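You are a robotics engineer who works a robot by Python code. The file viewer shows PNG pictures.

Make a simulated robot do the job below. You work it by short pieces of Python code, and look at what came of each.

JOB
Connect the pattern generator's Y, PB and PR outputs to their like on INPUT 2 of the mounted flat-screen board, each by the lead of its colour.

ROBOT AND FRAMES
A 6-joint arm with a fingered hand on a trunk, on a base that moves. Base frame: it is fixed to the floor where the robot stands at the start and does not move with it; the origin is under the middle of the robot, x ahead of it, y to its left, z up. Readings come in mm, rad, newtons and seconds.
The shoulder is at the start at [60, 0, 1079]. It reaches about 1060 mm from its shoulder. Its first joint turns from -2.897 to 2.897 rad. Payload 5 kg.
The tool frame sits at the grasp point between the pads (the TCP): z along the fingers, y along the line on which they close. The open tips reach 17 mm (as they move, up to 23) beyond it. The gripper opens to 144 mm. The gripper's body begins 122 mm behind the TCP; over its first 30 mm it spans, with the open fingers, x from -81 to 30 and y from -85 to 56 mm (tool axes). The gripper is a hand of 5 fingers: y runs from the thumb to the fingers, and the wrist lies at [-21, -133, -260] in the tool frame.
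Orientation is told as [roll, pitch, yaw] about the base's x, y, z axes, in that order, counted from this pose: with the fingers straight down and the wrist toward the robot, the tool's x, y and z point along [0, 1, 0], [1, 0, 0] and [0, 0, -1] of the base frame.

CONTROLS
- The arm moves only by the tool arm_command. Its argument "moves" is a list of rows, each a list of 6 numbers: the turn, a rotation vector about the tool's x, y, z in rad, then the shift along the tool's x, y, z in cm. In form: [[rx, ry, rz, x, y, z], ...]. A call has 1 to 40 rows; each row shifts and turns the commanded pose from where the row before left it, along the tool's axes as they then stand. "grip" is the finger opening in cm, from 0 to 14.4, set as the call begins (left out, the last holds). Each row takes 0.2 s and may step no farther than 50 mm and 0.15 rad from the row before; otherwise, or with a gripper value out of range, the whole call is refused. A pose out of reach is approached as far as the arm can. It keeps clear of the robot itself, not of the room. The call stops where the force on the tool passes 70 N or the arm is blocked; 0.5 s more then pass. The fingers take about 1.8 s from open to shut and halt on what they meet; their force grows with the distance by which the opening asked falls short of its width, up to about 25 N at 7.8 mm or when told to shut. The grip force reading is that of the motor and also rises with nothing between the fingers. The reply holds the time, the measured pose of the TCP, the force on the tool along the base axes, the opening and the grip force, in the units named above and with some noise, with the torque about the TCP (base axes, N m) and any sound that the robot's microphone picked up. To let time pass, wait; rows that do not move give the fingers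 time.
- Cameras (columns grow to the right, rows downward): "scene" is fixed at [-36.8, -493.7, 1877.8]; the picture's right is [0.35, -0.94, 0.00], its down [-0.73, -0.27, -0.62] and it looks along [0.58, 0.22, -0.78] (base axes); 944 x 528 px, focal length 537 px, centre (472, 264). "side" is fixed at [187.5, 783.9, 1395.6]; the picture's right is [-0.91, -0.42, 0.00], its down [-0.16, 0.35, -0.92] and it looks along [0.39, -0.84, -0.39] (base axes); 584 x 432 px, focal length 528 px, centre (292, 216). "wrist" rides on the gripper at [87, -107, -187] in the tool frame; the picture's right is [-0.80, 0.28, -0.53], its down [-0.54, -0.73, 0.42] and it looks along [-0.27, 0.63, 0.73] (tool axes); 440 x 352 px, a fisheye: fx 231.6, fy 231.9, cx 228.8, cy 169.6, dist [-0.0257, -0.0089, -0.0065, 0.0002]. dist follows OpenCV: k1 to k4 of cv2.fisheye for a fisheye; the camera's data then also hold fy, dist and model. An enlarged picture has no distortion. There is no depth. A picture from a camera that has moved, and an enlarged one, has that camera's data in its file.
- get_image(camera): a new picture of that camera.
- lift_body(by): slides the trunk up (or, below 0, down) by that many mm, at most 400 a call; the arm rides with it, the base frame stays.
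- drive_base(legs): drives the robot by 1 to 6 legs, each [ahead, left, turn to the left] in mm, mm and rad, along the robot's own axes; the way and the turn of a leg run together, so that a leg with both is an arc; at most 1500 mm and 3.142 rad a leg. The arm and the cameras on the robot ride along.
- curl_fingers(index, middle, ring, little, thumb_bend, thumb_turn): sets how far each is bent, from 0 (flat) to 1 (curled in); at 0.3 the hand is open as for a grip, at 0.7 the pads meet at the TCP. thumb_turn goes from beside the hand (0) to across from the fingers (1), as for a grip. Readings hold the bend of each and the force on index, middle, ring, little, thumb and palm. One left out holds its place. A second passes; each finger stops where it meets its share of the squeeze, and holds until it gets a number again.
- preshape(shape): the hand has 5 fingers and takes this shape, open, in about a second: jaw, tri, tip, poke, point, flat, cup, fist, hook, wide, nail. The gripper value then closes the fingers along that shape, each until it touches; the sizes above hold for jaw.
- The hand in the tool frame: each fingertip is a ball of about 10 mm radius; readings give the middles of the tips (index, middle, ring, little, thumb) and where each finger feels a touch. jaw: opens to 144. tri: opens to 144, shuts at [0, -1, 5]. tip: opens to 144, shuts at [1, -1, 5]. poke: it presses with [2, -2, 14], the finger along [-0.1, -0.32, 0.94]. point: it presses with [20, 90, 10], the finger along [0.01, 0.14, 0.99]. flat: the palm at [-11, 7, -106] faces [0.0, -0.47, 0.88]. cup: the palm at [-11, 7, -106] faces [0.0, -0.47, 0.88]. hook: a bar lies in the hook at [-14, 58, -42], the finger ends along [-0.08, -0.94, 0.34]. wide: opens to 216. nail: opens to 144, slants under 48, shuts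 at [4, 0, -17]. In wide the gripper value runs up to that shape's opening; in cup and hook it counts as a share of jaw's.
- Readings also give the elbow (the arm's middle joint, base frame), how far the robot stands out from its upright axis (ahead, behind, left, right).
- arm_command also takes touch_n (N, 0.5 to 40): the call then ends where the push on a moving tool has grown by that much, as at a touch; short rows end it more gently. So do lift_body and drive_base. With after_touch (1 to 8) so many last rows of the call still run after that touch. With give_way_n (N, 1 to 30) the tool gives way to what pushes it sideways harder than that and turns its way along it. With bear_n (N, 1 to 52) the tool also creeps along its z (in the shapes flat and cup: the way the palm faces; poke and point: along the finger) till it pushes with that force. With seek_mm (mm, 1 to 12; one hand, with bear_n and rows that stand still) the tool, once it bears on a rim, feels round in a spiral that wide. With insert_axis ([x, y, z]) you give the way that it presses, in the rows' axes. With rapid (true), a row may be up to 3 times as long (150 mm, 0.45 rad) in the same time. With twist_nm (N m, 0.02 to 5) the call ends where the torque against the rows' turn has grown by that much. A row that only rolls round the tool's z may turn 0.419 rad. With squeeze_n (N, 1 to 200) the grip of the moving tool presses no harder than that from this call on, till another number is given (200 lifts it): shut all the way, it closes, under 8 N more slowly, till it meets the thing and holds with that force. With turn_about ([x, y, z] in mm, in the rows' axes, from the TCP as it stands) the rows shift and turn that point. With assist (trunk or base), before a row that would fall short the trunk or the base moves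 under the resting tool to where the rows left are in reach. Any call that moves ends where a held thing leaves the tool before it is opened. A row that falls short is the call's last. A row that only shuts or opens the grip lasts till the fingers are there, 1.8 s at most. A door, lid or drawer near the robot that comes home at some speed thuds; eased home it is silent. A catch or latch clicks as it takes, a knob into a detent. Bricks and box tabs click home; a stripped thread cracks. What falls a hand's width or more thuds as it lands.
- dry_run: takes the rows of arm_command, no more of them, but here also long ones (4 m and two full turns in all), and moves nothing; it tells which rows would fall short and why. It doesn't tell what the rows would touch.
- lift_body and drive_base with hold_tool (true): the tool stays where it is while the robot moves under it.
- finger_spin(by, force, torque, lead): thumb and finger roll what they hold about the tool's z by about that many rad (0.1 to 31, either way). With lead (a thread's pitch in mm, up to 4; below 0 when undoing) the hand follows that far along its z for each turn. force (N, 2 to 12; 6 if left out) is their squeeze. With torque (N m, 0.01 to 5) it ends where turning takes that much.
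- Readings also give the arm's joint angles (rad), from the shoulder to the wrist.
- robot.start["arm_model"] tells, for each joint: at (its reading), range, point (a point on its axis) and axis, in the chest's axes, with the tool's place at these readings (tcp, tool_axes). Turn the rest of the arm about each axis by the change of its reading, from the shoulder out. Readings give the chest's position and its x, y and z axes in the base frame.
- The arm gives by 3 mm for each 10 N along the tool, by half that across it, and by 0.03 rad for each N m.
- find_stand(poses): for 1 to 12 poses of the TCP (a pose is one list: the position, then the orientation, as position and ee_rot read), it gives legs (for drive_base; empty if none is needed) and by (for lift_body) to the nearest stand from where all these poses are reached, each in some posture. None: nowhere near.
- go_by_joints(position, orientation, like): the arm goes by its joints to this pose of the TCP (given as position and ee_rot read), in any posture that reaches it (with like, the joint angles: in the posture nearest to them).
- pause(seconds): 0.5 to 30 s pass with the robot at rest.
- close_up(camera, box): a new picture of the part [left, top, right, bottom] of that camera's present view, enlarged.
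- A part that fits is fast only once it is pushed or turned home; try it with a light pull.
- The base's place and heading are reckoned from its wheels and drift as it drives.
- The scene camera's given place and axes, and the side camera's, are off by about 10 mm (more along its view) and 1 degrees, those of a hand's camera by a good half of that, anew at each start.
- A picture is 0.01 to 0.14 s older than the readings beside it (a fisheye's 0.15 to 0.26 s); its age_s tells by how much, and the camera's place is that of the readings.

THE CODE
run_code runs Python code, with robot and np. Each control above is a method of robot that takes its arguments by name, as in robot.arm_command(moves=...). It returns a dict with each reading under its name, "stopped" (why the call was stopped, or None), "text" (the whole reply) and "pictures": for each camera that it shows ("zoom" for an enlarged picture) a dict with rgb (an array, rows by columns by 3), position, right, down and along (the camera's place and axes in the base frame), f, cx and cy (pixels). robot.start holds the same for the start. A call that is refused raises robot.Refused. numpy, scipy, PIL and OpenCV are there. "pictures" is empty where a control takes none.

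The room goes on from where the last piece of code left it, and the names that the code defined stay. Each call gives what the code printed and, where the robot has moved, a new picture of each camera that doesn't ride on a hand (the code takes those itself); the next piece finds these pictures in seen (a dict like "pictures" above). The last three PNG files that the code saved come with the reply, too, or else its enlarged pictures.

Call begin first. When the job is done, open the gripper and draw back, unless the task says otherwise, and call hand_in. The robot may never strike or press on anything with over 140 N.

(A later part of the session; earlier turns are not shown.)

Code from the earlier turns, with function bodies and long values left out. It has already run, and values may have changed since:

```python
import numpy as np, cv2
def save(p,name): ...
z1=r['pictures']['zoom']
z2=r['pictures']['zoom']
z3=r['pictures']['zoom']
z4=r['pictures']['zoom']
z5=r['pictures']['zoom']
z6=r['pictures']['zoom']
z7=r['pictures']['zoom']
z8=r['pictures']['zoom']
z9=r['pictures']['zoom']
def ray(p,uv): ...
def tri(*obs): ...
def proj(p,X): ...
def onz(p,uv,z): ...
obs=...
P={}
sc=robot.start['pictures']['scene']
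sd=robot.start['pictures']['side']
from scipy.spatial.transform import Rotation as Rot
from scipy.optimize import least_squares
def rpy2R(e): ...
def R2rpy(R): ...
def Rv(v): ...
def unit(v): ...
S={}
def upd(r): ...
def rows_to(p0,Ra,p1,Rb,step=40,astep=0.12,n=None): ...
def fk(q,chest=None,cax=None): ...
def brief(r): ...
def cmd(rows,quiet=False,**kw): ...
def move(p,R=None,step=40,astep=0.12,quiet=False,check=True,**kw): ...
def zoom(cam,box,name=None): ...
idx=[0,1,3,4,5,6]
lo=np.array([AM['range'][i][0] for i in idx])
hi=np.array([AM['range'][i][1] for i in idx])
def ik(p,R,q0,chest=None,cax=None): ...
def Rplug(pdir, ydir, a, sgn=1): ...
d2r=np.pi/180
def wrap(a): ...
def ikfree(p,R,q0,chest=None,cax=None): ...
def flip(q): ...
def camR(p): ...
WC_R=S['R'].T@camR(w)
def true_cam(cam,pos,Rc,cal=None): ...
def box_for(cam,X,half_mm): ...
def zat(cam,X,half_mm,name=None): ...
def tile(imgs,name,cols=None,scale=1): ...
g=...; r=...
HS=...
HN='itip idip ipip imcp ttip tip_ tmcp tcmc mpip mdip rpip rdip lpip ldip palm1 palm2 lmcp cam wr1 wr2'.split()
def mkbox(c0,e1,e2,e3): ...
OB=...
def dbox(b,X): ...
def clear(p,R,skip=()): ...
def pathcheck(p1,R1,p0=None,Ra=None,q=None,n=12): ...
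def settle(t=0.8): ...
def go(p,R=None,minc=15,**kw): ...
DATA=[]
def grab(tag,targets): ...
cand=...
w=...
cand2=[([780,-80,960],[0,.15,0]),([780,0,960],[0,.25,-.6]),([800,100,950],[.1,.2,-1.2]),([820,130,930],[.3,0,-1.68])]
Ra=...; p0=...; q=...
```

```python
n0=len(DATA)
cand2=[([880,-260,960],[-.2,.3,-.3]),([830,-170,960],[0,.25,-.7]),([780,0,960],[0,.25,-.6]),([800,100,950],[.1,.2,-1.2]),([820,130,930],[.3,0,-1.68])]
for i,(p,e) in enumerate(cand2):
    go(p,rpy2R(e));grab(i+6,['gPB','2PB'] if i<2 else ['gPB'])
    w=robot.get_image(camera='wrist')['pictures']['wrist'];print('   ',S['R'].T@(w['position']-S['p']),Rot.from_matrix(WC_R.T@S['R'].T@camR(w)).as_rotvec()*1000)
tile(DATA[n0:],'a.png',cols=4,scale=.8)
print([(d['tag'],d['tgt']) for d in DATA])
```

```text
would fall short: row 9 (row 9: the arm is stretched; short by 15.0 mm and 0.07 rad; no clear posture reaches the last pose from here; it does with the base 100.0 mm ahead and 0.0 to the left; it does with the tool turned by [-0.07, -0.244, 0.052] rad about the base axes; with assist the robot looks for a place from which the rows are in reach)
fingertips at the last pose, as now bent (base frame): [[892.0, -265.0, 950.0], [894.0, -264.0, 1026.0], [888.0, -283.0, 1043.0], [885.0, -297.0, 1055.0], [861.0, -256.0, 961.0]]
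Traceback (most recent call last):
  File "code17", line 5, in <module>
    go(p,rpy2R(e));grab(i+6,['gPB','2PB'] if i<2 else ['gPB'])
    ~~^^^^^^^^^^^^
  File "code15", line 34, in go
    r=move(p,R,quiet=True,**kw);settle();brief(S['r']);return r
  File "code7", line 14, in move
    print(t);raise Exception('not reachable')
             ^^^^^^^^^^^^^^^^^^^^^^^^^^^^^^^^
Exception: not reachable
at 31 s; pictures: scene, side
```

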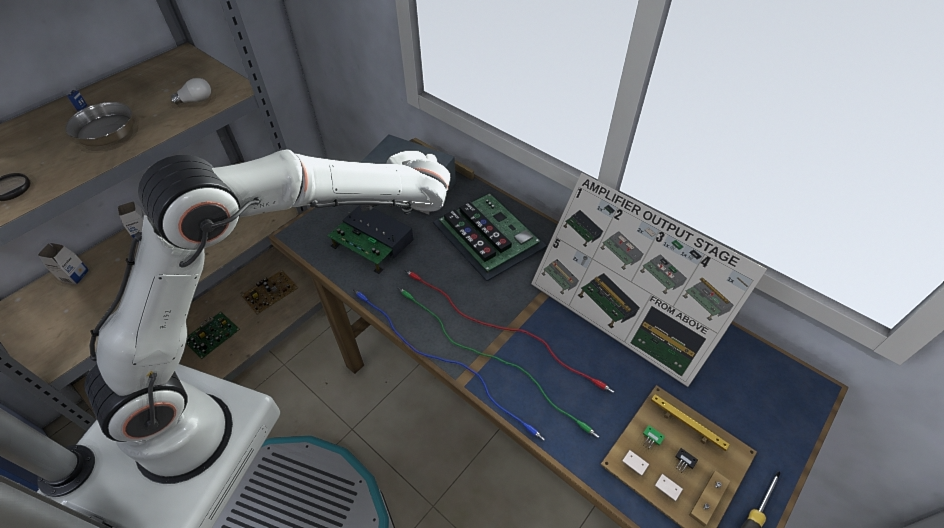

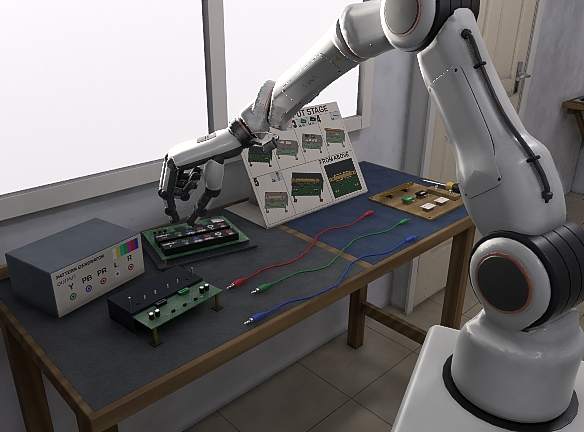

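```python
n0=len(DATA)
cand2=[([830,-250,930],R2rpy(Rplug([0,0,-1],[.832,-.555,0],60*d2r,-1))),([800,-230,950],[.2,.2,-.3]),([780,-170,960],[0,.25,-.7]),([780,0,960],[0,.25,-.6]),([800,100,950],[.1,.2,-1.2]),([820,130,930],[.3,0,-1.68])]
for i,(p,e) in enumerate(cand2):
    print(pathcheck(np.array(p,float),rpy2R(e)))
    go(p,rpy2R(e));grab(i+6,['gPB','2PB'] if i<3 else ['gPB'])
    w=robot.get_image(camera='wrist')['pictures']['wrist'];print('   ',S['R'].T@(w['position']-S['p']),Rot.from_matrix(WC_R.T@S['R'].T@camR(w)).as_rotvec()*1000)
tile(DATA[n0:],'a.png',cols=4,scale=.8)
print([(d['tag'],d['tgt']) for d in DATA])
```

```text
((37.0, 'poster', 'lpip'), array([ 0.74,  0.75,  0.  ,  1.33,  0.77,  0.75, -0.85]), 'min|q6|', 0.75, 'inlim', True, np.float64(0.0))
t 34.4 stop None p [ 829.9 -251.2  928.6] rpy [ 0.527 -0.002 -0.596] F [0.1 0.4 0.4] T [-0.02 -0.02 -0.02] gap 14.0 gf 0.1 ff [0.0, 0.1, 0.1, 0.1, 0.0, 0.0]
    [  86.875 -107.687 -187.688] [-2.672 -0.755 -1.754]
((35.9, 'poster', 'lpip'), array([ 0.65,  0.78,  0.  ,  1.09,  0.09,  1.09, -0.74]), 'min|q6|', 0.73, 'inlim', True, np.float64(0.0))
t 36.7 stop None p [ 799.  -230.4  949.9] rpy [ 0.201  0.207 -0.3  ] F [0.  0.1 0.7] T [-0.01  0.04  0.01] gap 14.0 gf 0.1 ff [0.1, 0.0, 0.1, 0.0, 0.0, 0.1]
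    [  88.079 -108.103 -186.008] [-0.466  1.674 -2.722]
((61.5, 'poster', 'lmcp'), array([ 0.47,  0.58,  0.  ,  1.36, -0.37,  0.96,  0.04]), 'min|q6|', 0.95, 'inlim', True, np.float64(0.0))
t 38.9 stop None p [ 781.1 -168.7  960.2] rpy [ 0.     0.247 -0.694] F [-0.3  0.1 -0.1] T [ 0.02  0.02 -0.01] gap 14.0 gf 0.0 ff [0.0, 0.1, 0.1, 0.0, 0.1, 0.1]
    [  86.66  -107.31  -186.524] [ 0.134  0.671 -1.963]
((64.5, 'amp', 'itip'), array([ 0.21,  0.42,  0.  ,  1.6 , -0.45,  0.89,  0.28]), 'min|q6|', 0.89, 'inlim', True, np.float64(0.0))
t 41.2 stop None p [778.8  -0.4 961.3] rpy [ 0.     0.249 -0.603] F [-0.8  0.   0.7] T [ 0.    0.01 -0.03] gap 14.0 gf 0.0 ff [0.0, 0.1, 0.0, 0.0, 0.1, 0.0]
    [  87.601 -106.391 -186.947] [-2.723 -1.956 -0.943]
((55.0, 'amp', 'itip'), array([-0.03,  0.43,  0.  ,  1.61, -0.79,  1.07,  1.26]), 'min|q6|', 0.9, 'inlim', True, np.float64(0.0))
t 44.0 stop None p [799.3 100.9 949.2] rpy [ 0.097  0.202 -1.2  ] F [-1.1  0.1  1. ] T [-0.02  0.03  0.03] gap 14.0 gf 0.1 ff [0.1, 0.1, 0.0, 0.0, 0.0, 0.1]
    [  87.954 -107.824 -186.165] [-0.069 -0.618  1.267]
((38.5, 'amp', 'itip'), array([-0.23,  0.57,  0.  ,  1.56, -1.17,  1.34,  2.03]), 'min|q6|', 1.07, 'inlim', True, np.float64(0.0))
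t 46.3 stop None p [821.9 129.  930.8] rpy [ 0.304  0.001 -1.683] F [ 0.1 -0.1  0.4] T [0.02 0.   0.  ] gap 14.0 gf 0.0 ff [0.1, 0.0, 0.0, 0.0, 0.1, 0.1]
    [  87.474 -108.537 -187.819] [ 0.095  1.679 -3.025]
[(0, 'gPB'), (1, 'gPB'), (1, '2PB'), (2, 'gPB'), (2, '2PB'), (3, 'gPB'), (3, '2PB'), (4, 'gPB'), (4, '2PB'), (5, 'gPB'), (5, '2PB'), (6, 'gPB'), (6, '2PB'), (7, 'gPB'), (7, '2PB'), (8, 'gPB'), (8, '2PB'), (9, 'gPB'), (10, 'gPB'), (11, 'gPB')]
at 46 s; pictures: scene, side, a.png
```

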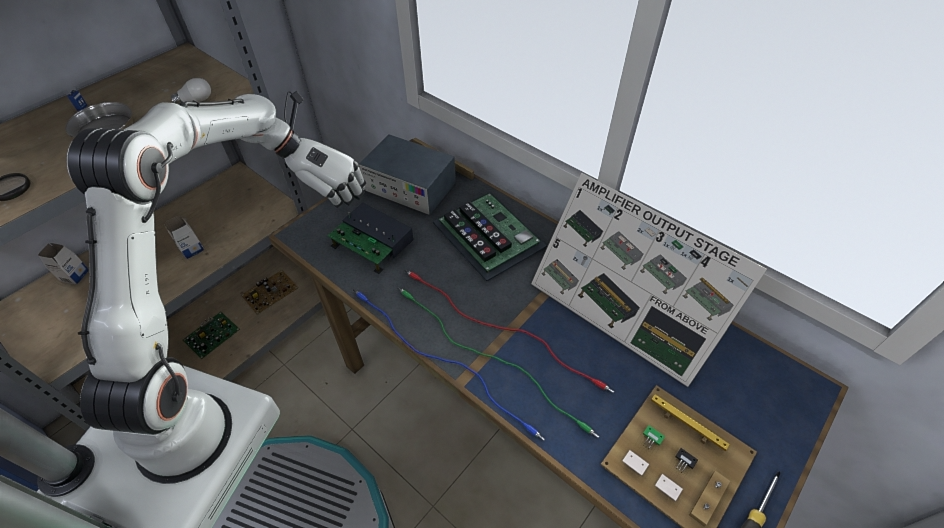

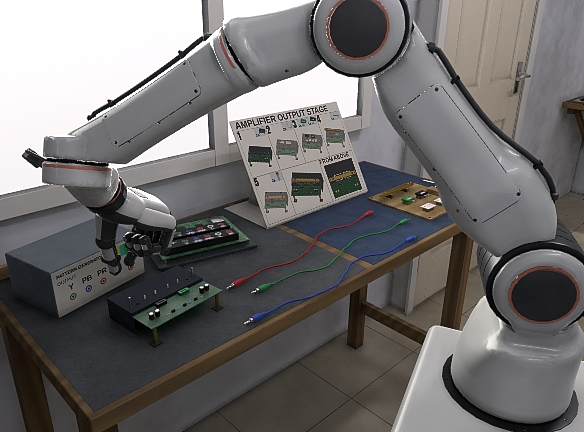

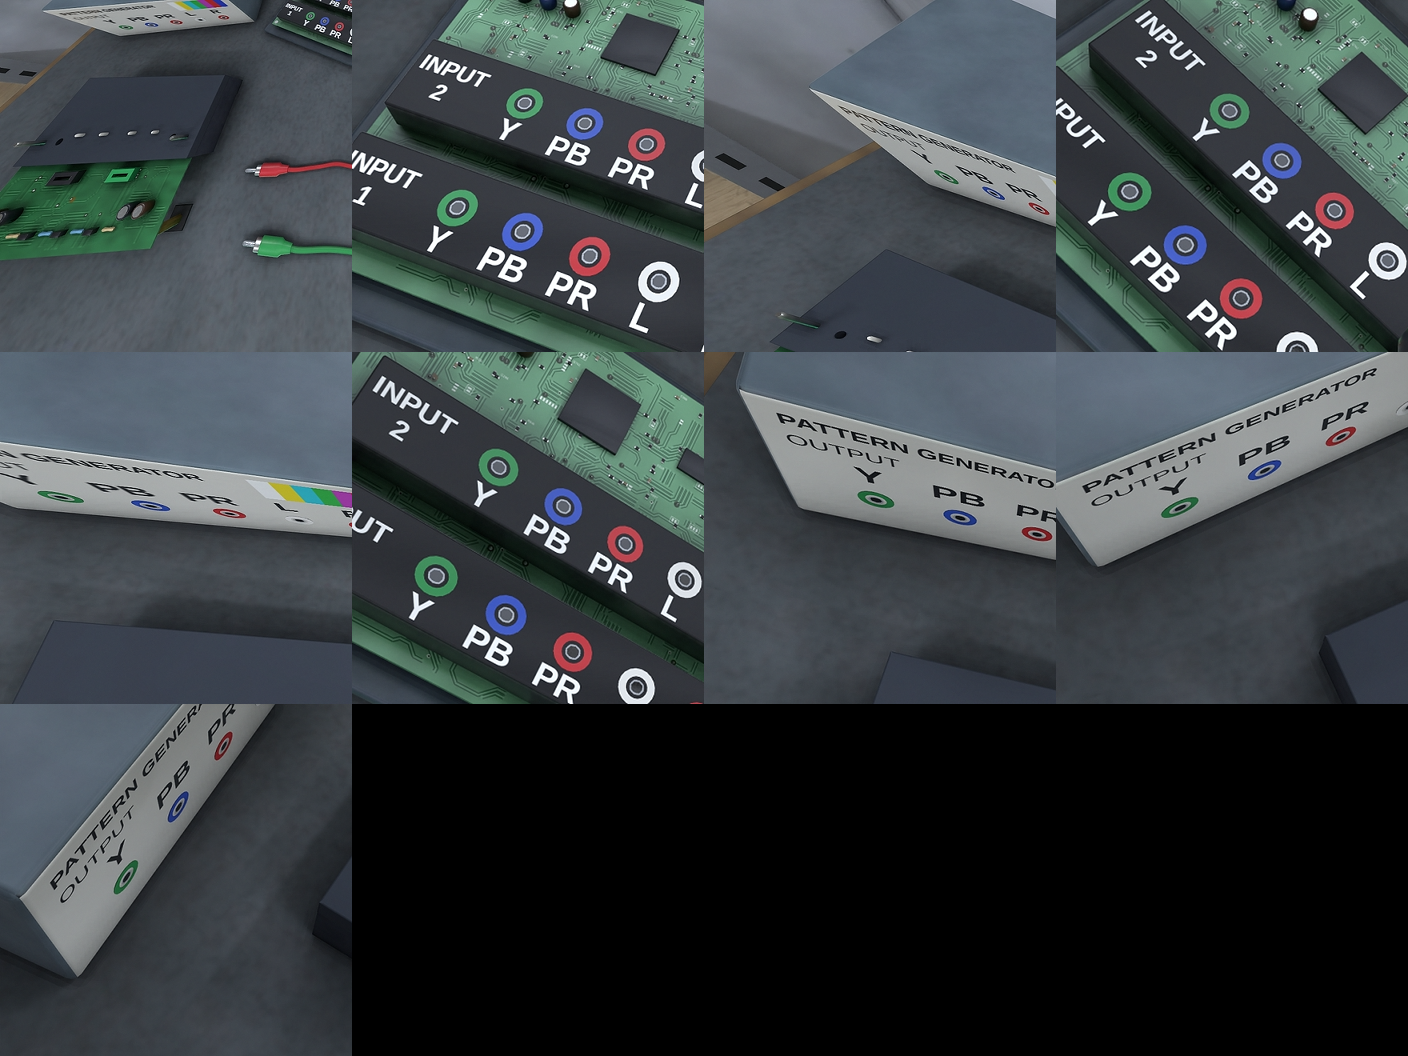

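```python
from scipy import ndimage as ndi
def cmask(rgb,col):
    f=rgb.astype(float);R_,G,B=f[...,0],f[...,1],f[...,2];s=f.sum(-1)+30
    return {'g':(G-np.maximum(R_,B))/s,'b':(B-np.maximum(R_,G))/s,'r':(R_-np.maximum(G,B))/s}[col]
def rings(z,col):
    m=cv2.resize(cmask(z['rgb'],col),None,fx=3,fy=3,interpolation=cv2.INTER_CUBIC)
    th={'g':.07,'b':.12,'r':.13}[col]
    cs,h=cv2.findContours((m>th).astype(np.uint8),cv2.RETR_CCOMP,cv2.CHAIN_APPROX_NONE);out=[]
    for i,c in enumerate(cs):
        if h[0][i][3]!=-1 or h[0][i][2]==-1 or len(c)<60: continue
        c=c[:,0].astype(np.float32)
        if c.min()<2 or c[:,0].max()>m.shape[1]-3 or c[:,1].max()>m.shape[0]-3: continue
        (x,y),(a,b),an=cv2.fitEllipse(c);t=an*d2r
        u=(c-[x,y])@np.array([[np.cos(t),-np.sin(t)],[np.sin(t),np.cos(t)]]);e=np.std(np.hypot(u[:,0]/a*2,u[:,1]/b*2))
        if e<.04 and a>15: out.append((np.array([(x+.5)/3-.5,(y+.5)/3-.5]),a/3,b/3))
    return out
P['1PB']=P['1Y']+(P['1R']-P['1Y'])/4;P['1PR']=P['1Y']+(P['1R']-P['1Y'])/2
COL={'gY':'g','gPB':'b','gPR':'r','gR':'r','2Y':'g','2PB':'b','2PR':'r','2R':'r','1Y':'g','1PB':'b','1PR':'r','1R':'r'}
OBS=[]
for z in DATA:
    for col in 'gbr':
        for uv,a,b in rings(z,col):
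            o,d=ray(z,uv);ks=[k for k in COL if COL[k]==col];ds=[np.linalg.norm(np.cross(P[k]-o,d)) for k in ks];j=int(np.argmin(ds))
            if ds[j]<22: OBS.append((z,ks[j],uv))
            print(z['tag'],ks[j],round(ds[j],1),round(b/z['f']*(P[ks[j]]-o)@z['along'],1) if 0 else '',end=' | ')
print(len(OBS))
```

```text
0 gY 21.4  | 0 gPB 19.3  | 0 gPR 17.1  | 1 gY 24.8  | 1 gPB 22.2  | 1 gPR 19.6  | 2 gY 32.2  | 2 gPB 30.0  | 2 gPR 27.4  | 2 1Y 13.6  | 3 1Y 20.6  | 3 2Y 17.9  | 3 1PB 19.3  | 3 2PB 16.4  | 3 1PR 18.1  | 3 2PR 15.1  | 4 gY 27.0  | 4 gPB 24.9  | 4 gPR 22.5  | 4 1Y 8.7  | 4 1PB 7.7  | 5 gY 24.6  | 5 gPB 22.4  | 5 gPR 20.0  | 5 2Y 6.1  | 5 1Y 8.1  | 5 1PB 7.8  | 5 2PB 5.8  | 5 1PR 7.9  | 5 2PR 6.0  | 6 1PB 22.8  | 6 1PR 21.2  | 6 1Y 24.7  | 6 2Y 22.8  | 6 1PB 23.0  | 6 2PB 20.9  | 6 1PR 21.4  | 6 2PR 19.2  | 7 gPB 35.5  | 7 gPR 33.2  | 7 1Y 20.4  | 7 2Y 18.2  | 7 1PB 18.9  | 7 2PB 16.6  | 7 1PR 17.6  | 7 2PR 15.2  | 8 gY 37.5  | 8 gPB 35.5  | 8 gPR 33.1  | 8 1Y 19.6  | 8 2Y 17.1  | 8 1PB 18.4  | 8 2PB 15.8  | 8 1PR 17.4  | 8 2PR 14.8  | 9 gY 29.7  | 9 gPB 27.2  | 9 gPR 24.6  | 10 gY 27.3  | 10 gPB 24.9  | 10 gPR 22.3  | 11 gY 26.5  | 11 gPB 24.2  | 11 gPR 21.8  | 37
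at 46 s; pictures: none, as the robot has not moved
```

```python
DET=[]
for z in DATA:
    for col in 'gbr':
        for uv,a,b in rings(z,col): DET.append((z,col,uv))
def assoc(thr):
    O=[]
    for z,col,uv in DET:
        o,d=ray(z,uv);ks=[k for k in COL if COL[k]==col];ds=[np.linalg.norm(np.cross(L[k]-o,d)) for k in ks];j=int(np.argmin(ds))
        if ds[j]<thr:O.append((z,ks[j],uv))
    return O
L={k:P[k].copy() for k in COL}
O=assoc(40)
for k in ['gY','gPB','gPR']:
    X,e=tri(*[(z,uv) for z,kk,uv in O if kk==k]);print(k,X,np.round(e,1));L[k]=X
L['gR']=P['gR']+L['gPR']-P['gPR']
for k in ['1Y','2Y','1PB','2PB','1PR','2PR']:
    X,e=tri(*[(z,uv) for z,kk,uv in O if kk==k and z['tgt']=='2PB']);print(k,X,np.round(e,1));L[k]=X
for k in ['1','2']: L[k+'R']=2*L[k+'PR']-L[k+'Y']
OBS=assoc(8);print(len(OBS))
def campose(z,cal,mode='cam'):
    if mode=='cam': o,Rc=z['position'],camR(z)
    else: o,Rc=z['tp']+z['tR']@WT0,z['tR']@WR0
    return true_cam('wrist',o,Rc,{'wrist':cal})
WT0=np.mean([z['tR'].T@(z['position']-z['tp']) for z in DATA],0)
WR0=Rot.from_matrix([z['tR'].T@camR(z) for z in DATA]).mean().as_matrix()
print(WT0)
keys=['gY','gPB','gPR','1Y','2Y','1PB','2PB','1PR','2PR']
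def res(x,mode):
    out=[]
    for z,k,uv in OBS:
        if k not in keys: continue
        o,Rc=campose(z,x[:6],mode);v=Rc.T@(x[6+3*keys.index(k):9+3*keys.index(k)]-o)
        out+=list(v[:2]-v[2]*(uv-[z['cx'],z['cy']])/z['f'])
    return np.array(out)
for mode in ['tool','cam']:
    s=least_squares(res,np.r_[np.zeros(6),np.concatenate([L[k] for k in keys])],args=(mode,),x_scale=np.r_[[.003]*3,[1]*30])
    print(mode,'rms',np.sqrt(np.mean(s.fun**2)),s.x[:6]);print(s.x[6:].reshape(-1,3))
    rr=s.fun.reshape(-1,2);tg=np.array([z['tag'] for z,k,uv in OBS if k in keys])
    print([(int(t),np.round(rr[tg==t].mean(0),2).tolist()) for t in np.unique(tg)])
```

```text
gY [945.512 139.783 839.274] [5.  2.  2.8 2.4 6.6 9.3 1.5 1.4 2.4]
gPB [941.778 105.051 836.979] [4.9 2.6 1.8 3.8 7.8 6.6 7.6 0.8 2.1 3.7]
gPR [936.384  70.509 837.186] [4.6 2.6 1.7 3.6 7.4 6.4 7.4 0.7 2.  3.9]
1Y [ 892.399 -141.137  835.195] [0.9 0.7 4.6 6.2 4.  2.3 6.3]
2Y [ 931.756 -171.201  836.555] [1.4 7.2 3.5 1.5 4.9]
1PB [ 875.968 -163.839  835.038] [0.9 4.5 5.9 3.8 2.  6.1]
2PB [ 915.477 -193.781  836.563] [1.5 6.8 3.4 1.4 4.8]
1PR [ 859.197 -187.322  835.23 ] [1.5 6.5 2.9 1.4 5. ]
2PR [ 899.227 -216.386  836.384] [1.6 6.5 3.2 1.3 4.7]
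63
[  87.317 -107.132 -186.667]
tool rms 0.5390692418117282 [  0.     -0.013  -0.002   4.621   5.024 -10.209]
[[ 944.256  145.365  836.159]
 [ 939.397  109.745  835.364]
 [ 934.057   74.169  835.299]
 [ 883.622 -141.329  839.891]
 [ 924.635 -170.577  839.421]
 [ 866.992 -164.264  840.409]
 [ 908.171 -193.422  839.546]
 [ 850.823 -187.043  839.705]
 [ 891.729 -216.236  839.554]]
[(0, [-0.13, 0.96]), (1, [0.49, -0.13]), (2, [1.4, 0.71]), (3, [0.07, -0.01]), (4, [-0.82, -0.05]), (5, [0.06, -0.33]), (6, [-0.29, 0.17]), (7, [-0.02, -0.27]), (8, [0.14, -0.02]), (9, [-0.59, 0.03]), (10, [-1.17, -0.8]), (11, [1.02, 0.41])]
cam rms 0.49346944772387674 [-0.007 -0.012 -0.002  3.869  2.372 -9.603]
[[ 945.536  145.082  833.928]
 [ 939.926  109.458  833.925]
 [ 934.348   73.908  834.068]
 [ 883.135 -140.846  840.108]
 [ 923.604 -170.152  840.211]
 [ 866.761 -163.639  840.113]
 [ 907.254 -192.916  840.274]
 [ 850.324 -186.541  840.077]
 [ 890.911 -215.685  840.201]]
[(0, [-0.5, -1.0]), (1, [-0.1, -1.14]), (2, [-0.18, -0.02]), (3, [-0.47, 0.43]), (4, [0.0, 0.85]), (5, [0.11, 0.19]), (6, [-0.38, -0.1]), (7, [0.7, -0.51]), (8, [-0.32, 0.19]), (9, [0.22, 0.37]), (10, [0.18, -0.41]), (11, [1.07, 0.46])]
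at 46 s; pictures: none, as the robot has not moved
```

```python
def res2(x,opt):
    out=[];ex=x[33:]
    for z,k,uv in OBS:
        if k not in keys: continue
        o,Rc=z['position'],camR(z)
        if 'avg' in opt: o=o+ex[4]*(z['tp']+z['tR']@WT0-o)
        if 'tpos' in opt: o=z['tp']+Rc@WR0.T@WT0
        if 'fk' in opt: o=z['fkp']+z['fkR']@WT0;Rc=z['fkR']@WR0
        if 'wrot' in opt: Rc=Rv(ex[1:4])@Rc
        o,Rc=true_cam('wrist',o,Rc,{'wrist':x[:6]});v=Rc.T@(x[6+3*keys.index(k):9+3*keys.index(k)]-o)
        out+=list(v[:2]-v[2]*(uv-[z['cx'],z['cy']])/z['f']/(1+(ex[0] if 'f' in opt else 0)))
    return np.r_[out,ex*1e-3]
for z in DATA: z['fkp'],z['fkR'],_=fk(z['q'])
x0=np.r_[s.x,np.zeros(5)]
for opt in [(),('f',),('wrot',),('avg',),('tpos',),('fk',),('f','wrot','avg')]:
    s2=least_squares(res2,x0,args=(opt,),x_scale=np.r_[[.003]*3,[1]*30,[.003]*4,1])
    print(opt,'rms',round(np.sqrt(np.mean(s2.fun[:-5]**2)),3),s2.x[:6],s2.x[33:],s2.x[9:12],s2.x[24:27])
```

```text
() rms 0.493 [-0.007 -0.012 -0.002  3.869  2.372 -9.603] [0. 0. 0. 0. 0.] [939.926 109.458 833.925] [ 907.254 -192.916  840.274]
('f',) rms 0.489 [ -0.007  -0.011  -0.002   3.611   2.479 -11.332] [0.005 0.    0.    0.    0.   ] [939.961 109.47  834.095] [ 907.375 -192.896  840.215]
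('wrot',) rms 0.428 [-0.003 -0.017 -0.     5.056  4.002 -8.698] [-0.    -0.01  -0.008 -0.006  0.   ] [942.967 105.652 834.488] [ 909.15  -196.267  842.251]
('avg',) rms 0.387 [-0.007 -0.012 -0.003  4.281  2.458 -9.923] [-0.     0.     0.     0.     0.524] [939.705 109.475 834.176] [ 907.713 -193.104  839.797]
('tpos',) rms 0.423 [ -0.004  -0.013  -0.002   4.928   3.466 -10.104] [0. 0. 0. 0. 0.] [939.437 109.515 834.957] [ 908.228 -193.429  839.233]
('fk',) rms 0.543 [ -0.01   -0.013  -0.01    4.463   1.289 -10.058] [0. 0. 0. 0. 0.] [940.358 112.041 833.343] [ 907.779 -190.356  843.105]
('f', 'wrot', 'avg') rms 0.338 [-0.003 -0.016 -0.003  5.053  3.683 -7.599] [-0.006 -0.003 -0.004 -0.004  0.537] [940.96  108.386 834.863] [ 908.831 -194.22   840.404]
at 46 s; pictures: none, as the robot has not moved
```

```python
for z in [z1,z2,z4,z5]: z['cam']='scene'
for z in [z3,z6,z7,z8,z9]: z['cam']='side'
def wrist_nominal(z):
    o=(z['position']+z['tp']+z['tR']@WT0)/2
    Rc=Rot.from_matrix([camR(z),z['tR']@WR0]).mean(weights=[2,1]).as_matrix()
    return o,Rc
def cpose(z,cal=None):
    if z['cam']=='wrist':
        if 'nom' not in z: z['nom']=wrist_nominal(z)
        return true_cam('wrist',*z['nom'],cal)
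    return true_cam(z['cam'],np.array(z['position'],float),camR(z),cal)
FOBS=[]
for k,o in obs.items():
    for z,uv in o:
        uv=np.array(uv,float);sig=1.0
        if k in COL:
            c=[u for u,a,b in rings(z,COL[k]) if np.linalg.norm(u-uv)<4]
            if c: uv=c[0];sig=.3
        FOBS.append((z,k,uv,sig))
allk=sorted(set(keys)|set(obs));tags=sorted({z['tag'] for z,_,_ in OBS})
def resb(x):
    cal={'wrist':x[:6],'scene':x[6:12],'side':x[12:18]};Lm=x[18:18+3*len(allk)].reshape(-1,3);N=x[18+3*len(allk):].reshape(-1,6);out=[]
    for z,k,uv in OBS:
        if k not in allk: continue
        o,Rc=cpose(z,cal);n=N[tags.index(z['tag'])];o=o+n[3:];Rc=Rv(n[:3])@Rc
        v=Rc.T@(Lm[allk.index(k)]-o);out+=list((v[:2]-v[2]*(uv-[z['cx'],z['cy']])/z['f'])/.1)
    for z,k,uv,sig in FOBS:
        o,Rc=cpose(z,cal);v=Rc.T@(Lm[allk.index(k)]-o);out+=list((v[:2]-v[2]*(uv-[z['cx'],z['cy']])/z['f'])/(.6*sig))
    pr=np.r_[x[:3]/.01,x[3:6]/8,x[6:9]/.02,x[9:12]/15,x[12:15]/.02,x[15:18]/15,(N/np.r_[[.001]*3,[.5]*3]).ravel()]
    return np.r_[out,pr]
x0=np.r_[s.x[:6],np.zeros(12),np.concatenate([L.get(k,P[k]+[15,-15,-5]) for k in allk]),np.zeros(6*len(tags))]
sb=least_squares(resb,x0,x_scale='jac',loss='soft_l1',f_scale=2)
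CAL={'wrist':sb.x[:6],'scene':sb.x[6:12],'side':sb.x[12:18]};print(CAL,np.sqrt(np.mean(sb.fun**2)))
for k,X in zip(allk,sb.x[18:18+3*len(allk)].reshape(-1,3)): P[k]=X
def cray(z,uv):
    o,Rc=cpose(z);return o,unit(Rc@np.r_[(np.array(uv,float)-[z['cx'],z['cy']])/z['f'],1])
def cproj(z,X):
    o,Rc=cpose(z);v=(np.array(X,float)-o)@Rc;return np.array([z['cx'],z['cy']])+z['f']*v[...,:2]/v[...,2:]
def ctri(*ob):
    A=np.zeros((3,3));b=np.zeros(3);rs=[cray(p,uv) for p,uv in ob]
    for o,d in rs:
        M=np.eye(3)-np.outer(d,d);A+=M;b+=M@o
    X=np.linalg.solve(A,b);return X,np.array([np.linalg.norm(np.cross(X-o,d)) for o,d in rs])
def conz(z,uv,h):
    o,d=cray(z,uv);return o+d*(h-o[2])/d[2]
for k in obs: print(k,P[k],ctri(*obs[k])[1])
```

```text
{'wrist': array([-0.007, -0.014, -0.003,  4.884,  2.555, -9.68 ]), 'scene': array([  0.012,  -0.009,  -0.026,  10.878,   2.384, -12.137]), 'side': array([ 0.005,  0.011, -0.009,  8.196, -8.36 , -5.527])} 0.43283507569379825
gY [945.233 145.156 834.057] [0.003 0.003]
gPB [939.789 109.541 834.04 ] [0.1 0.1]
gPR [934.338  73.955 834.069] [0.025 0.025]
gL [928.525  38.414 834.167] [0.01 0.01]
gR [923.522   2.851 833.865] [0.105 0.105]
gTFL [951.679 180.073 900.297] [0.16 0.16]
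gTFR [919.869 -33.451 900.307] [1.14 1.14]
gBFL [951.375 180.178 804.272] [0.135 0.135]
gBFR [919.445 -32.658 803.109] [0.531 0.531]
gTBL [1097.504  158.558  899.98 ] [0.138 0.138]
gTBR [1064.68   -56.51   900.132] [0.342 0.342]
2Y [ 923.594 -170.201  840.695] [0.067 0.067]
2PB [ 907.32  -192.983  840.716] [0.114 0.114]
2PR [ 891.025 -215.758  840.651] [0.049 0.049]
2L [ 874.537 -238.728  840.674] [0.197 0.197]
2R [ 858.444 -261.273  840.506] [0.054 0.054]
1Y [ 882.951 -141.133  840.687] [0.038 0.038]
1R [ 817.662 -232.057  840.591] [0.044 0.044]
rA_tip [715.241 -48.037 805.457] [0.392 0.392]
rA_tail [700.28  -97.762 805.346] [0.185 0.185]
gA_tip [659.911 -53.817 805.016] [0.075 0.075]
gA_tail [ 639.766 -101.738  805.538] [0.394 0.394]
bA_tip [619.278  47.953 805.147] [0.128 0.128]
bA_tail [599.214   0.308 805.947] [0.187 0.187]
rB_tip [ 553.703 -602.595  803.76 ] [0.35 0.35]
rB_tail [ 567.558 -552.898  804.878] [0.235 0.235]
gB_tip [ 445.822 -590.143  803.806] [0.298 0.298]
gB_tail [ 464.571 -542.125  804.993] [0.243 0.243]
bB_tip [ 405.346 -487.763  803.992] [0.009 0.009]
bB_tail [ 423.699 -439.719  805.307] [0.088 0.088]
amp_foot [697.55   17.568 800.815] [0.416 0.416]
amp_pcbc [688.245  10.274 839.355] [0.427 0.427]
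at 46 s; pictures: none, as the robot has not moved
```

```python
A1=ctri((z1,(269,397)),(z9,(48,189)));A2=ctri((z1,(172,483)),(z9,(155,254)));A3=ctri((z2,(99,230)),(z9,(347,52)));A4=ctri((z1,(202,441)),(z9,(145,185)))
print(A1,A2,A3,A4,conz(z9,(449,102),A1[0][2]),conz(z9,(238,317),839.3),sep='\n')
sc=dict(sc,cam='scene');sd=dict(sd,cam='side')
for n,a,b in [('pTL',(581,171),(229,122)),('pTR',(767,266),(337,100)),('pBL',(531,284),(267,229)),('pBR',(688,385),(368,191)),('FL',(271,239),(96,420))]:
    P[n],e=ctri((sc,a),(sd,b));print(n,P[n],e)
for n,uv in dict(BL=(417,138),BR=(848,387),Fmid=(458,383),Fr=(633,527)).items(): print(n,conz(sc,uv,800))
print('board plate',[conz(z2,uv,806) for uv in [(198,201),(457,482),(745,312)]])
a=zat('side',(P['gA_tip']+P['gA_tail'])/2,30);b=zat('scene',(P['gA_tip']+P['gA_tail'])/2,30)
tile([a],'a.png',scale=2);tile([b],'b.png',scale=1.3);print(a['f'],b['f'],cproj(a,P['gA_tip'])*2,cproj(a,P['gA_tail'])*2)
```

```text
(array([866.556, 137.275, 845.783]), array([0.003, 0.003]))
(array([788.652, 157.752, 845.648]), array([0.336, 0.336]))
(array([821.229, -27.512, 846.34 ]), array([1.11, 1.11]))
(array([803.881, 142.606, 868.13 ]), array([0.572, 0.572]))
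[745.269  -6.697 845.783]
[732.686 173.072 839.3  ]
pTL [ 918.064 -417.216 1064.262] [2.384 2.384]
pTR [ 755.562 -805.6   1069.513] [2.847 2.847]
pBL [ 777.954 -360.425  801.442] [0.227 0.227]
pBR [ 618.943 -750.176  803.714] [1.671 1.671]
FL [709.078 342.857 792.445] [0.034 0.034]
BL [1225.57   132.328  800.   ]
BR [  728.004 -1075.369   800.   ]
Fmid [ 468.534 -279.918  800.   ]
Fr [ 300.804 -680.417  800.   ]
board plate [array([894.829, -53.206, 806.   ]), array([ 750.691, -254.281,  806.   ]), array([ 911.803, -367.171,  806.   ])]
5700.9 7089.1 [376.632 529.289] [785.473 338.889]
at 46 s; pictures: a.png, b.png
```

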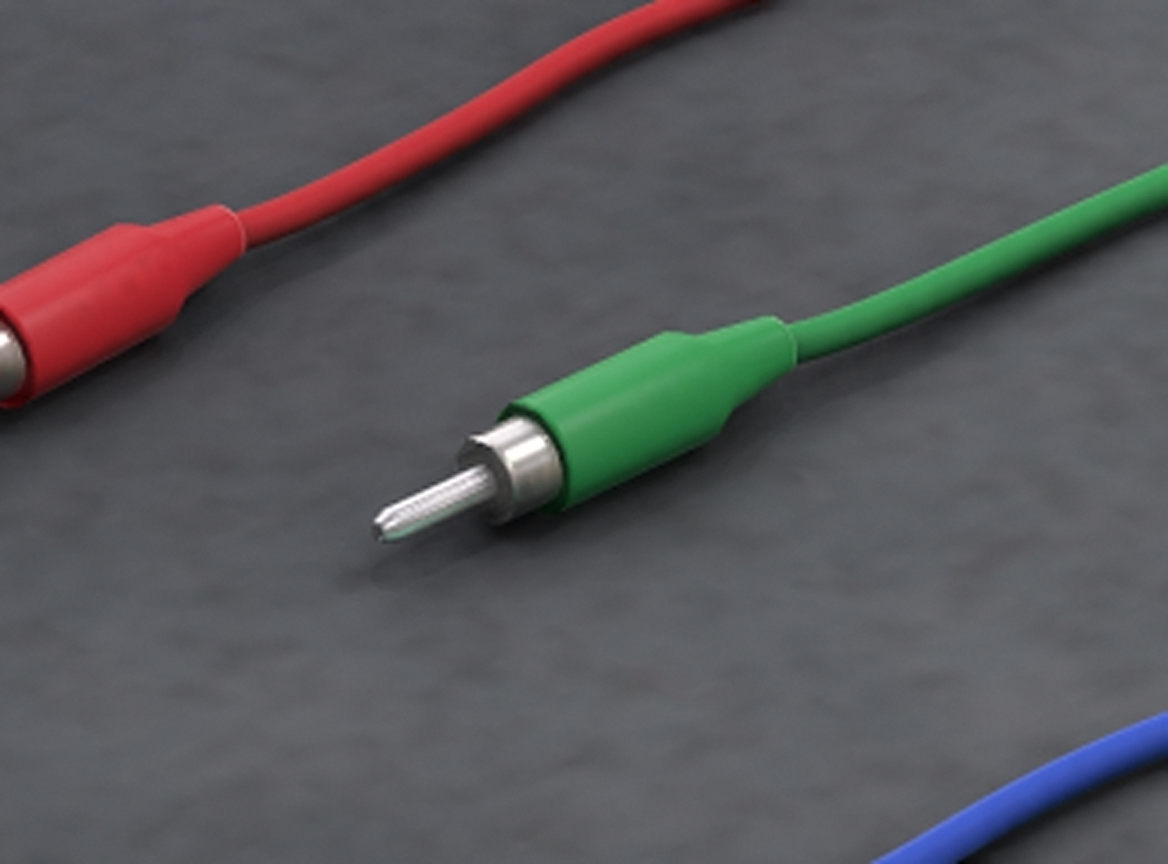

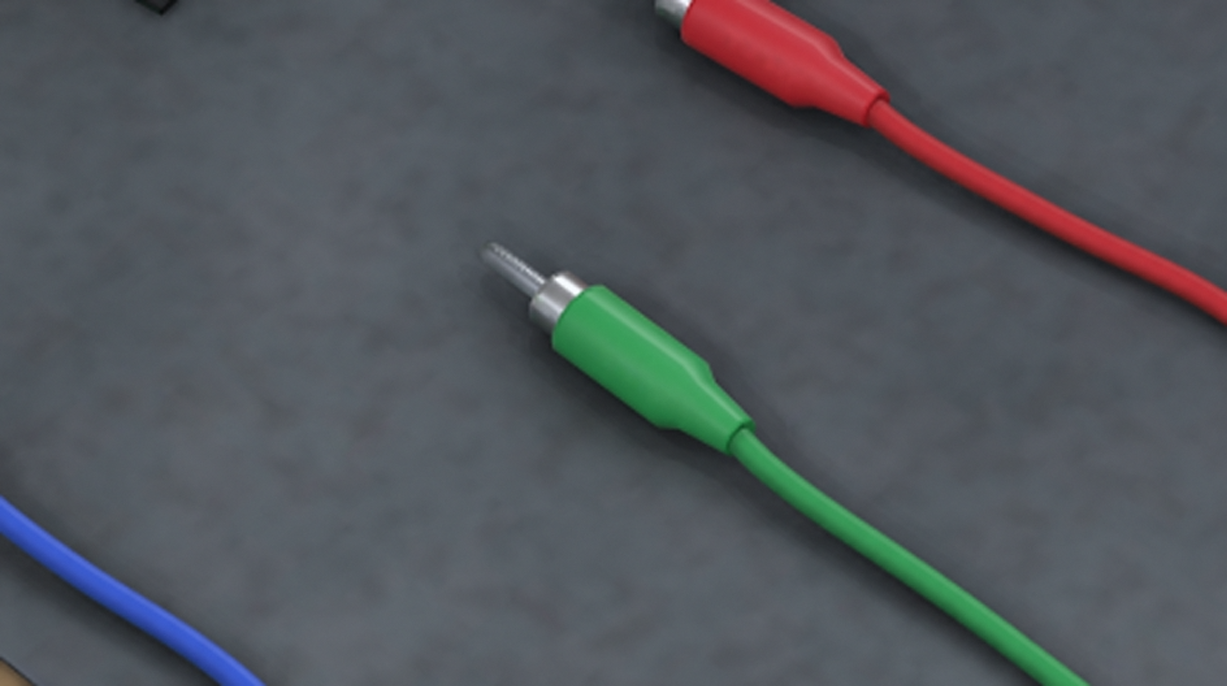

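```python
OB={'table':mkbox([709,343,760],[-480,-1290,0],[540,-200,0],[0,0,40]),
'gen':mkbox([951.7,180.2,800],[-32.5,-213.5,0],[146,-22.2,0],[0,0,100.3]),
'sink':mkbox([866.6,137.3,800],[-44.5,-164.5,0],[-77.5,21,0],[0,0,46]),
'pins':mkbox([809,146,800],[-39.6,-146.5,0],[-9,2.4,0],[0,0,69]),
'amp':mkbox([789,158,800],[-44.5,-164.5,0],[-57,15.4,0],[0,0,53]),
'blocks':mkbox([np.array(P['2Y'])[0]+.582*52+.813*14,P['2Y'][1]+.813*52-.582*14,800],[-.582*182,-.813*182,0],[-.813*84,.582*84,0],[0,0,41]),
'board':mkbox([894.8,-53.2,800],[-144,-201,0],[161,-115,0],[0,0,30]),
'poster':mkbox([778,-360,801],[-160,-390,0],[140,-57,263],[10,-4,-6]),
'wall':mkbox([1380,600,0],[-700,-1900,0],[94,-35,0],[0,0,2500])}
PROF=dict(s0=17.,s1=37.,s2=40.,s3=52.,r1=5.5,r2=4.2,r3=3.0)
def poly(pr=None):
    p=pr or PROF
    return np.array([[p['s0'],-9],[p['s0'],p['r1']],[p['s1'],p['r1']],[p['s2'],p['r2']],[p['s3'],p['r3']],[p['s3'],-9]])
def sdpoly(s,r,pg):
    best=np.full(s.shape,1e9)
    for a,b in zip(pg[:-1],pg[1:]):
        e=b-a;t=np.clip(((s-a[0])*e[0]+(r-a[1])*e[1])/(e@e),0,1);best=np.minimum(best,np.hypot(s-a[0]-t*e[0],r-a[1]-t*e[1]))
    ins=(s>pg[0,0])&(s<pg[-1,0])&(r<np.interp(s,pg[1:-1,0],pg[1:-1,1]))
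    return np.where(ins,-best,best)
def ray_sd(o,D,tip,ax,pr=None):
    # ax points from tail to tip
    b=-ax;w=o-tip;Db=D@b;Dp=D-Db[:,None]*b;wp=w-(w@b)*b
    t0=-(Dp@wp)/(Dp*Dp).sum(1);sn=np.sqrt((Dp*Dp).sum(1));rmin=np.linalg.norm(wp+t0[:,None]*Dp,axis=1)
    u=np.linspace(-7,7,57)[None,:]
    s=(w@b+t0*Db)[:,None]+u*(Db/sn)[:,None];r=np.hypot(rmin[:,None],u)
    d=sdpoly(s,r,poly(pr));j=d.argmin(1);i=np.arange(len(D));return d[i,j],s[i,j]
def edgepts(z,col,tip,ax,tol):
    f=cv2.GaussianBlur(z['rgb'].astype(np.float32),(0,0),.7);R_,G,B=f[...,0],f[...,1],f[...,2]
    m={'g':G-(R_+B)/2,'b':B-(R_+G)/2,'r':R_-(G+B)/2}[col];n=cmask(f,col)
    core=n>{'g':.12,'b':.2,'r':.18}[col]
    k=np.ones((7,7),np.uint8);hi_=cv2.dilate(m,k);lo_=cv2.erode(m,k)
    near=cv2.dilate(core.astype(np.uint8),np.ones((5,5),np.uint8))>0;deep=cv2.erode(core.astype(np.uint8),np.ones((7,7),np.uint8))>0
    g=np.where(deep,1,np.where(near,(m-(hi_+lo_)/2)/(hi_-lo_+1),-1)).astype(np.float32)
    g=cv2.resize(g,None,fx=2,fy=2,interpolation=cv2.INTER_LINEAR)
    cs,_=cv2.findContours(ndi.binary_fill_holes(g>0).astype(np.uint8),cv2.RETR_EXTERNAL,cv2.CHAIN_APPROX_NONE)
    cs=[c[:,0] for c in cs if len(c)>40]
    if not cs: return None
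    uv=(np.concatenate(cs)[::3]+.5)/2-.5
    o,Rc=cpose(z);D=np.c_[(uv-[z['cx'],z['cy']])/z['f'],np.ones(len(uv))]@Rc.T;D/=np.linalg.norm(D,axis=1)[:,None]
    d,s=ray_sd(o,D,tip,ax);ok=(d<tol)&(s<50.5)&(uv.min(1)>2)&(uv[:,0]<z['rgb'].shape[1]-3)&(uv[:,1]<z['rgb'].shape[0]-3)
    return (o,D[ok],uv[ok]) if ok.sum()>10 else None
def fitplug(zs,col,tip,ax,tips=(),tol=4,prior=(5,.3),prof=False,frames=None):
    # frames: optional per-picture (p,R) so that tip/ax are given in that (tool) frame
    tip=np.array(tip,float);ax=unit(ax);tip0,ax0=tip.copy(),ax.copy();pr=dict(PROF)
    fr=lambda z:(np.zeros(3),np.eye(3)) if frames is None else frames(z)
    for it,(tl,c) in enumerate([(tol,1.2),(tol/2+.5,.5),(1.5,.2)]):
        E=[]
        for z in zs:
            p,R=fr(z);e=edgepts(z,col,p+R@tip,R@ax,tl);z['edges']=None if e is None else e[2]
            if e is not None:E.append((R.T@(e[0]-p),e[1]@R))
        e1=unit(np.cross(ax,[.3,.2,.9]));e2=np.cross(ax,e1);mid=tip-30*ax
        def un(x):
            a=unit(ax+e1*x[3]/30+e2*x[4]/30);q=dict(pr)
            if prof:
                for i,k in enumerate(['s1','s2','r1','r2','r3']): q[k]+=x[5+i]
            return mid+x[:3]+30*a,a,q
        def f(x):
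            t,a,q=un(x);out=[]
            for o,D in E:
                d=ray_sd(o,D,t,a,q)[0];cc=np.where(d>0,2*c,c);out.append(np.sign(d)*np.sqrt(np.log1p((d/cc)**2))*cc/.2*np.sqrt(30/max(len(d),100)))
            for z,uv in tips:
                p,R=fr(z);o,d=cray(z,uv);out.append(np.cross(p+R@t-o,d)/.2)
            out+=[(t-30*a-tip0+30*ax0)/prior[0],(a-ax0)/prior[1]]
            return np.concatenate(out)
        s=least_squares(lambda x:f(x-10),np.zeros(10 if prof else 5)+10,diff_step=2e-3,max_nfev=30);tip,ax,pr=un(s.x-10)
    if prof: print(pr)
    return tip,ax
def overlay(z,tip,ax,sc_=2,marks=(),crop=None):
    im=cv2.resize(z['rgb'],None,fx=sc_,fy=sc_,interpolation=cv2.INTER_CUBIC);T=lambda X:((cproj(z,X)+.5)*sc_-.5)
    if tip is not None:
        o,_=cpose(z);n=unit(np.cross(ax,tip-o));pf=[(0,.9),(1.5,1.6),(12,1.6),(12,4.2),(PROF['s0'],4.2)]+[tuple(v) for v in poly()[1:-1]]
        pts=[T(tip-ax*s+n*r) for s,r in pf]+[T(tip-ax*s-n*r) for s,r in pf[::-1]]
        cv2.polylines(im,[np.round(np.array(pts)*16).astype(np.int32)],True,(255,255,0),1,cv2.LINE_AA,4)
    for X in marks: cv2.drawMarker(im,tuple(int(round(v)) for v in T(X)),(0,255,255),cv2.MARKER_CROSS,12,1)
    return im
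t,a_=fitplug([a,b],'g',P['gA_tip'],P['gA_tip']-P['gA_tail'],tips=[(a,(379/2,530/2)),(b,(485/1.3,247/1.3))],prof=True)
print(t,a_)
tile([overlay(a,t,a_)],'a.png');tile([overlay(b,t,a_,1.3)],'b.png')
```

```text
{'s0': 17.0, 's1': np.float64(39.36827375434673), 's2': np.float64(42.443474974174464), 's3': 52.0, 'r1': np.float64(5.597652094660527), 'r2': np.float64(4.046051408641511), 'r3': np.float64(2.767624649925784)}
[659.456 -53.501 805.36 ] [0.371 0.929 0.   ]
at 46 s; pictures: a.png, b.png
```

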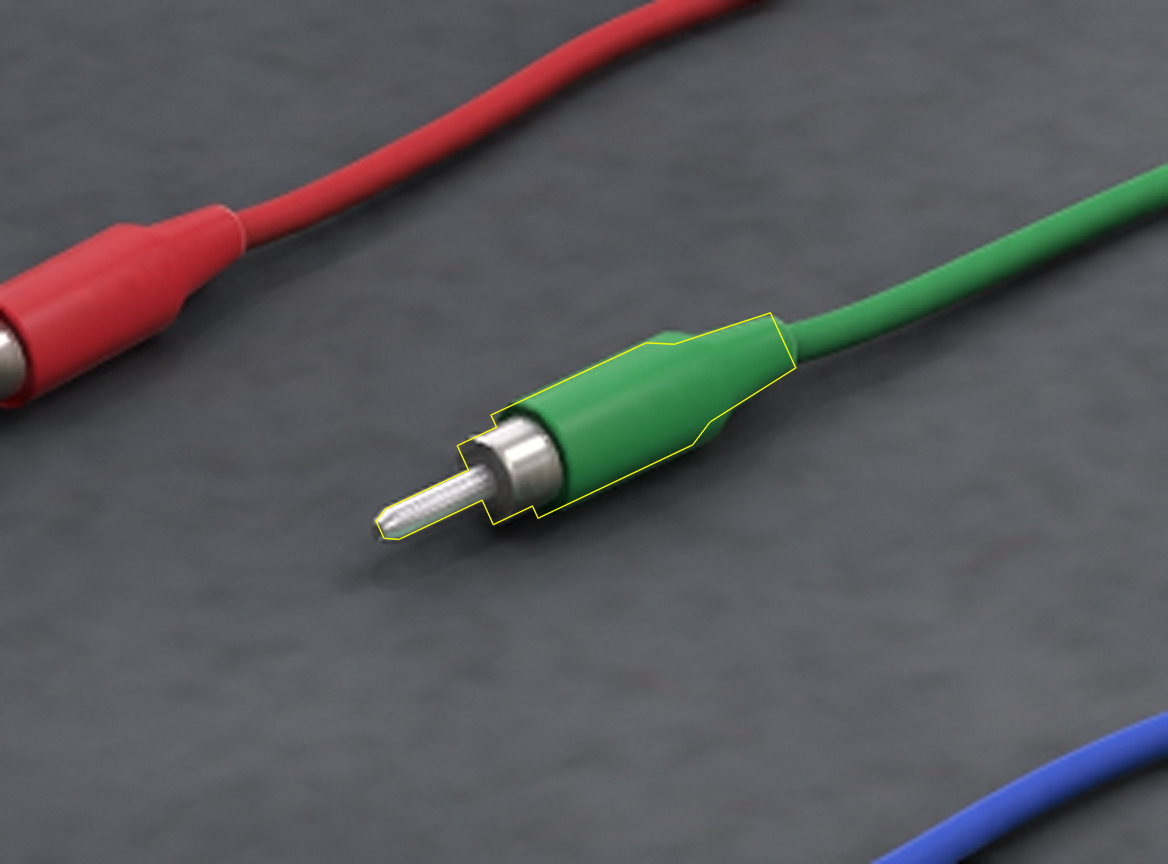

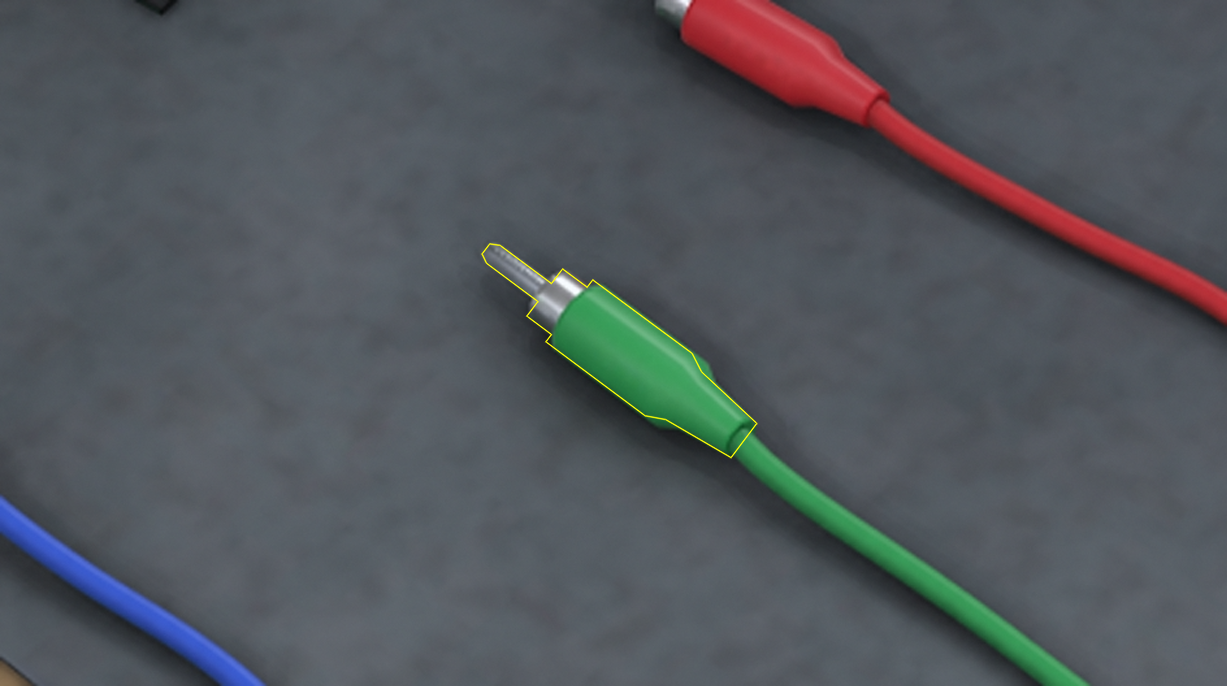

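```python
PROF.update(s0=18,s1=39.4,s2=42.4,r1=5.55,r2=4.05,r3=2.8)
def findplug(col,tip,tail,cams=('side','scene'),name='c.png',tol=4):
    tip=np.array(tip,float);ax=unit(tip-np.array(tail,float));zs=[zat(c,tip-26*ax,40) for c in cams];zs=[z for z in zs if z is not None]
    t,a=fitplug(zs,col,tip,ax,tol=tol);tile([overlay(z,t,a,1 if z['cam']=='scene' else 1.2) for z in zs],name);return t,a
rt,ra=findplug('r',P['rA_tip'],P['rA_tail']);print(rt,ra)
aA=13*d2r
def pickpose(t,a,lean,sgn=1,s=30,h=0):
    a=unit([a[0],a[1],0]);y=np.cross([0,0,-1],a*sgn);R=Rplug(a,y,lean,sgn)
    c=np.array([t[0],t[1],810.0+h])-s*a   # where the middle between the tip balls goes
    return c-R@np.array([0.5,-1,4.8]),R
pp,pR=pickpose(rt,ra,aA);print(pp,R2rpy(pR))
way=[([790,80,950],rpy2R([.15,.2,-1.2])),([740,-20,940],rpy2R([.1,.25,-.6])),(pp+[0,0,70],pR)]
p0,Ra,q=S['p'],S['R'],S['q']
for p,R in way:
    c=pathcheck(np.array(p,float),R,p0,Ra,q);print(c);p0,Ra,q=np.array(p,float),R,c[1]
print(pathcheck(pp,pR,p0,Ra,q))
```

```text
[715.128 -48.853 805.042] [ 0.29   0.957 -0.014]
[706.929 -79.353 814.565] [ 0.227  0.    -0.294]
((50.2, 'pins', 'ttip'), array([ 0.01,  0.38,  0.  ,  1.71, -0.76,  0.96,  1.29]), 'min|q6|', 0.96, 'inlim', True, np.float64(0.0))
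((55.2, 'pins', 'itip'), array([ 0.32,  0.33,  0.  ,  1.78, -0.24,  0.72,  0.17]), 'min|q6|', 0.72, 'inlim', True, np.float64(0.0))
((57.0, 'pins', 'itip'), array([ 0.58,  0.35,  0.  ,  2.02,  1.  ,  0.45, -1.3 ]), 'min|q6|', 0.42, 'inlim', True, np.float64(0.0))
((-0.1, 'table', 'itip'), array([ 0.58,  0.49,  0.  ,  2.03,  1.39,  0.41, -1.69]), 'min|q6|', 0.41, 'inlim', True, np.float64(0.0))
at 46 s; pictures: c.png
```

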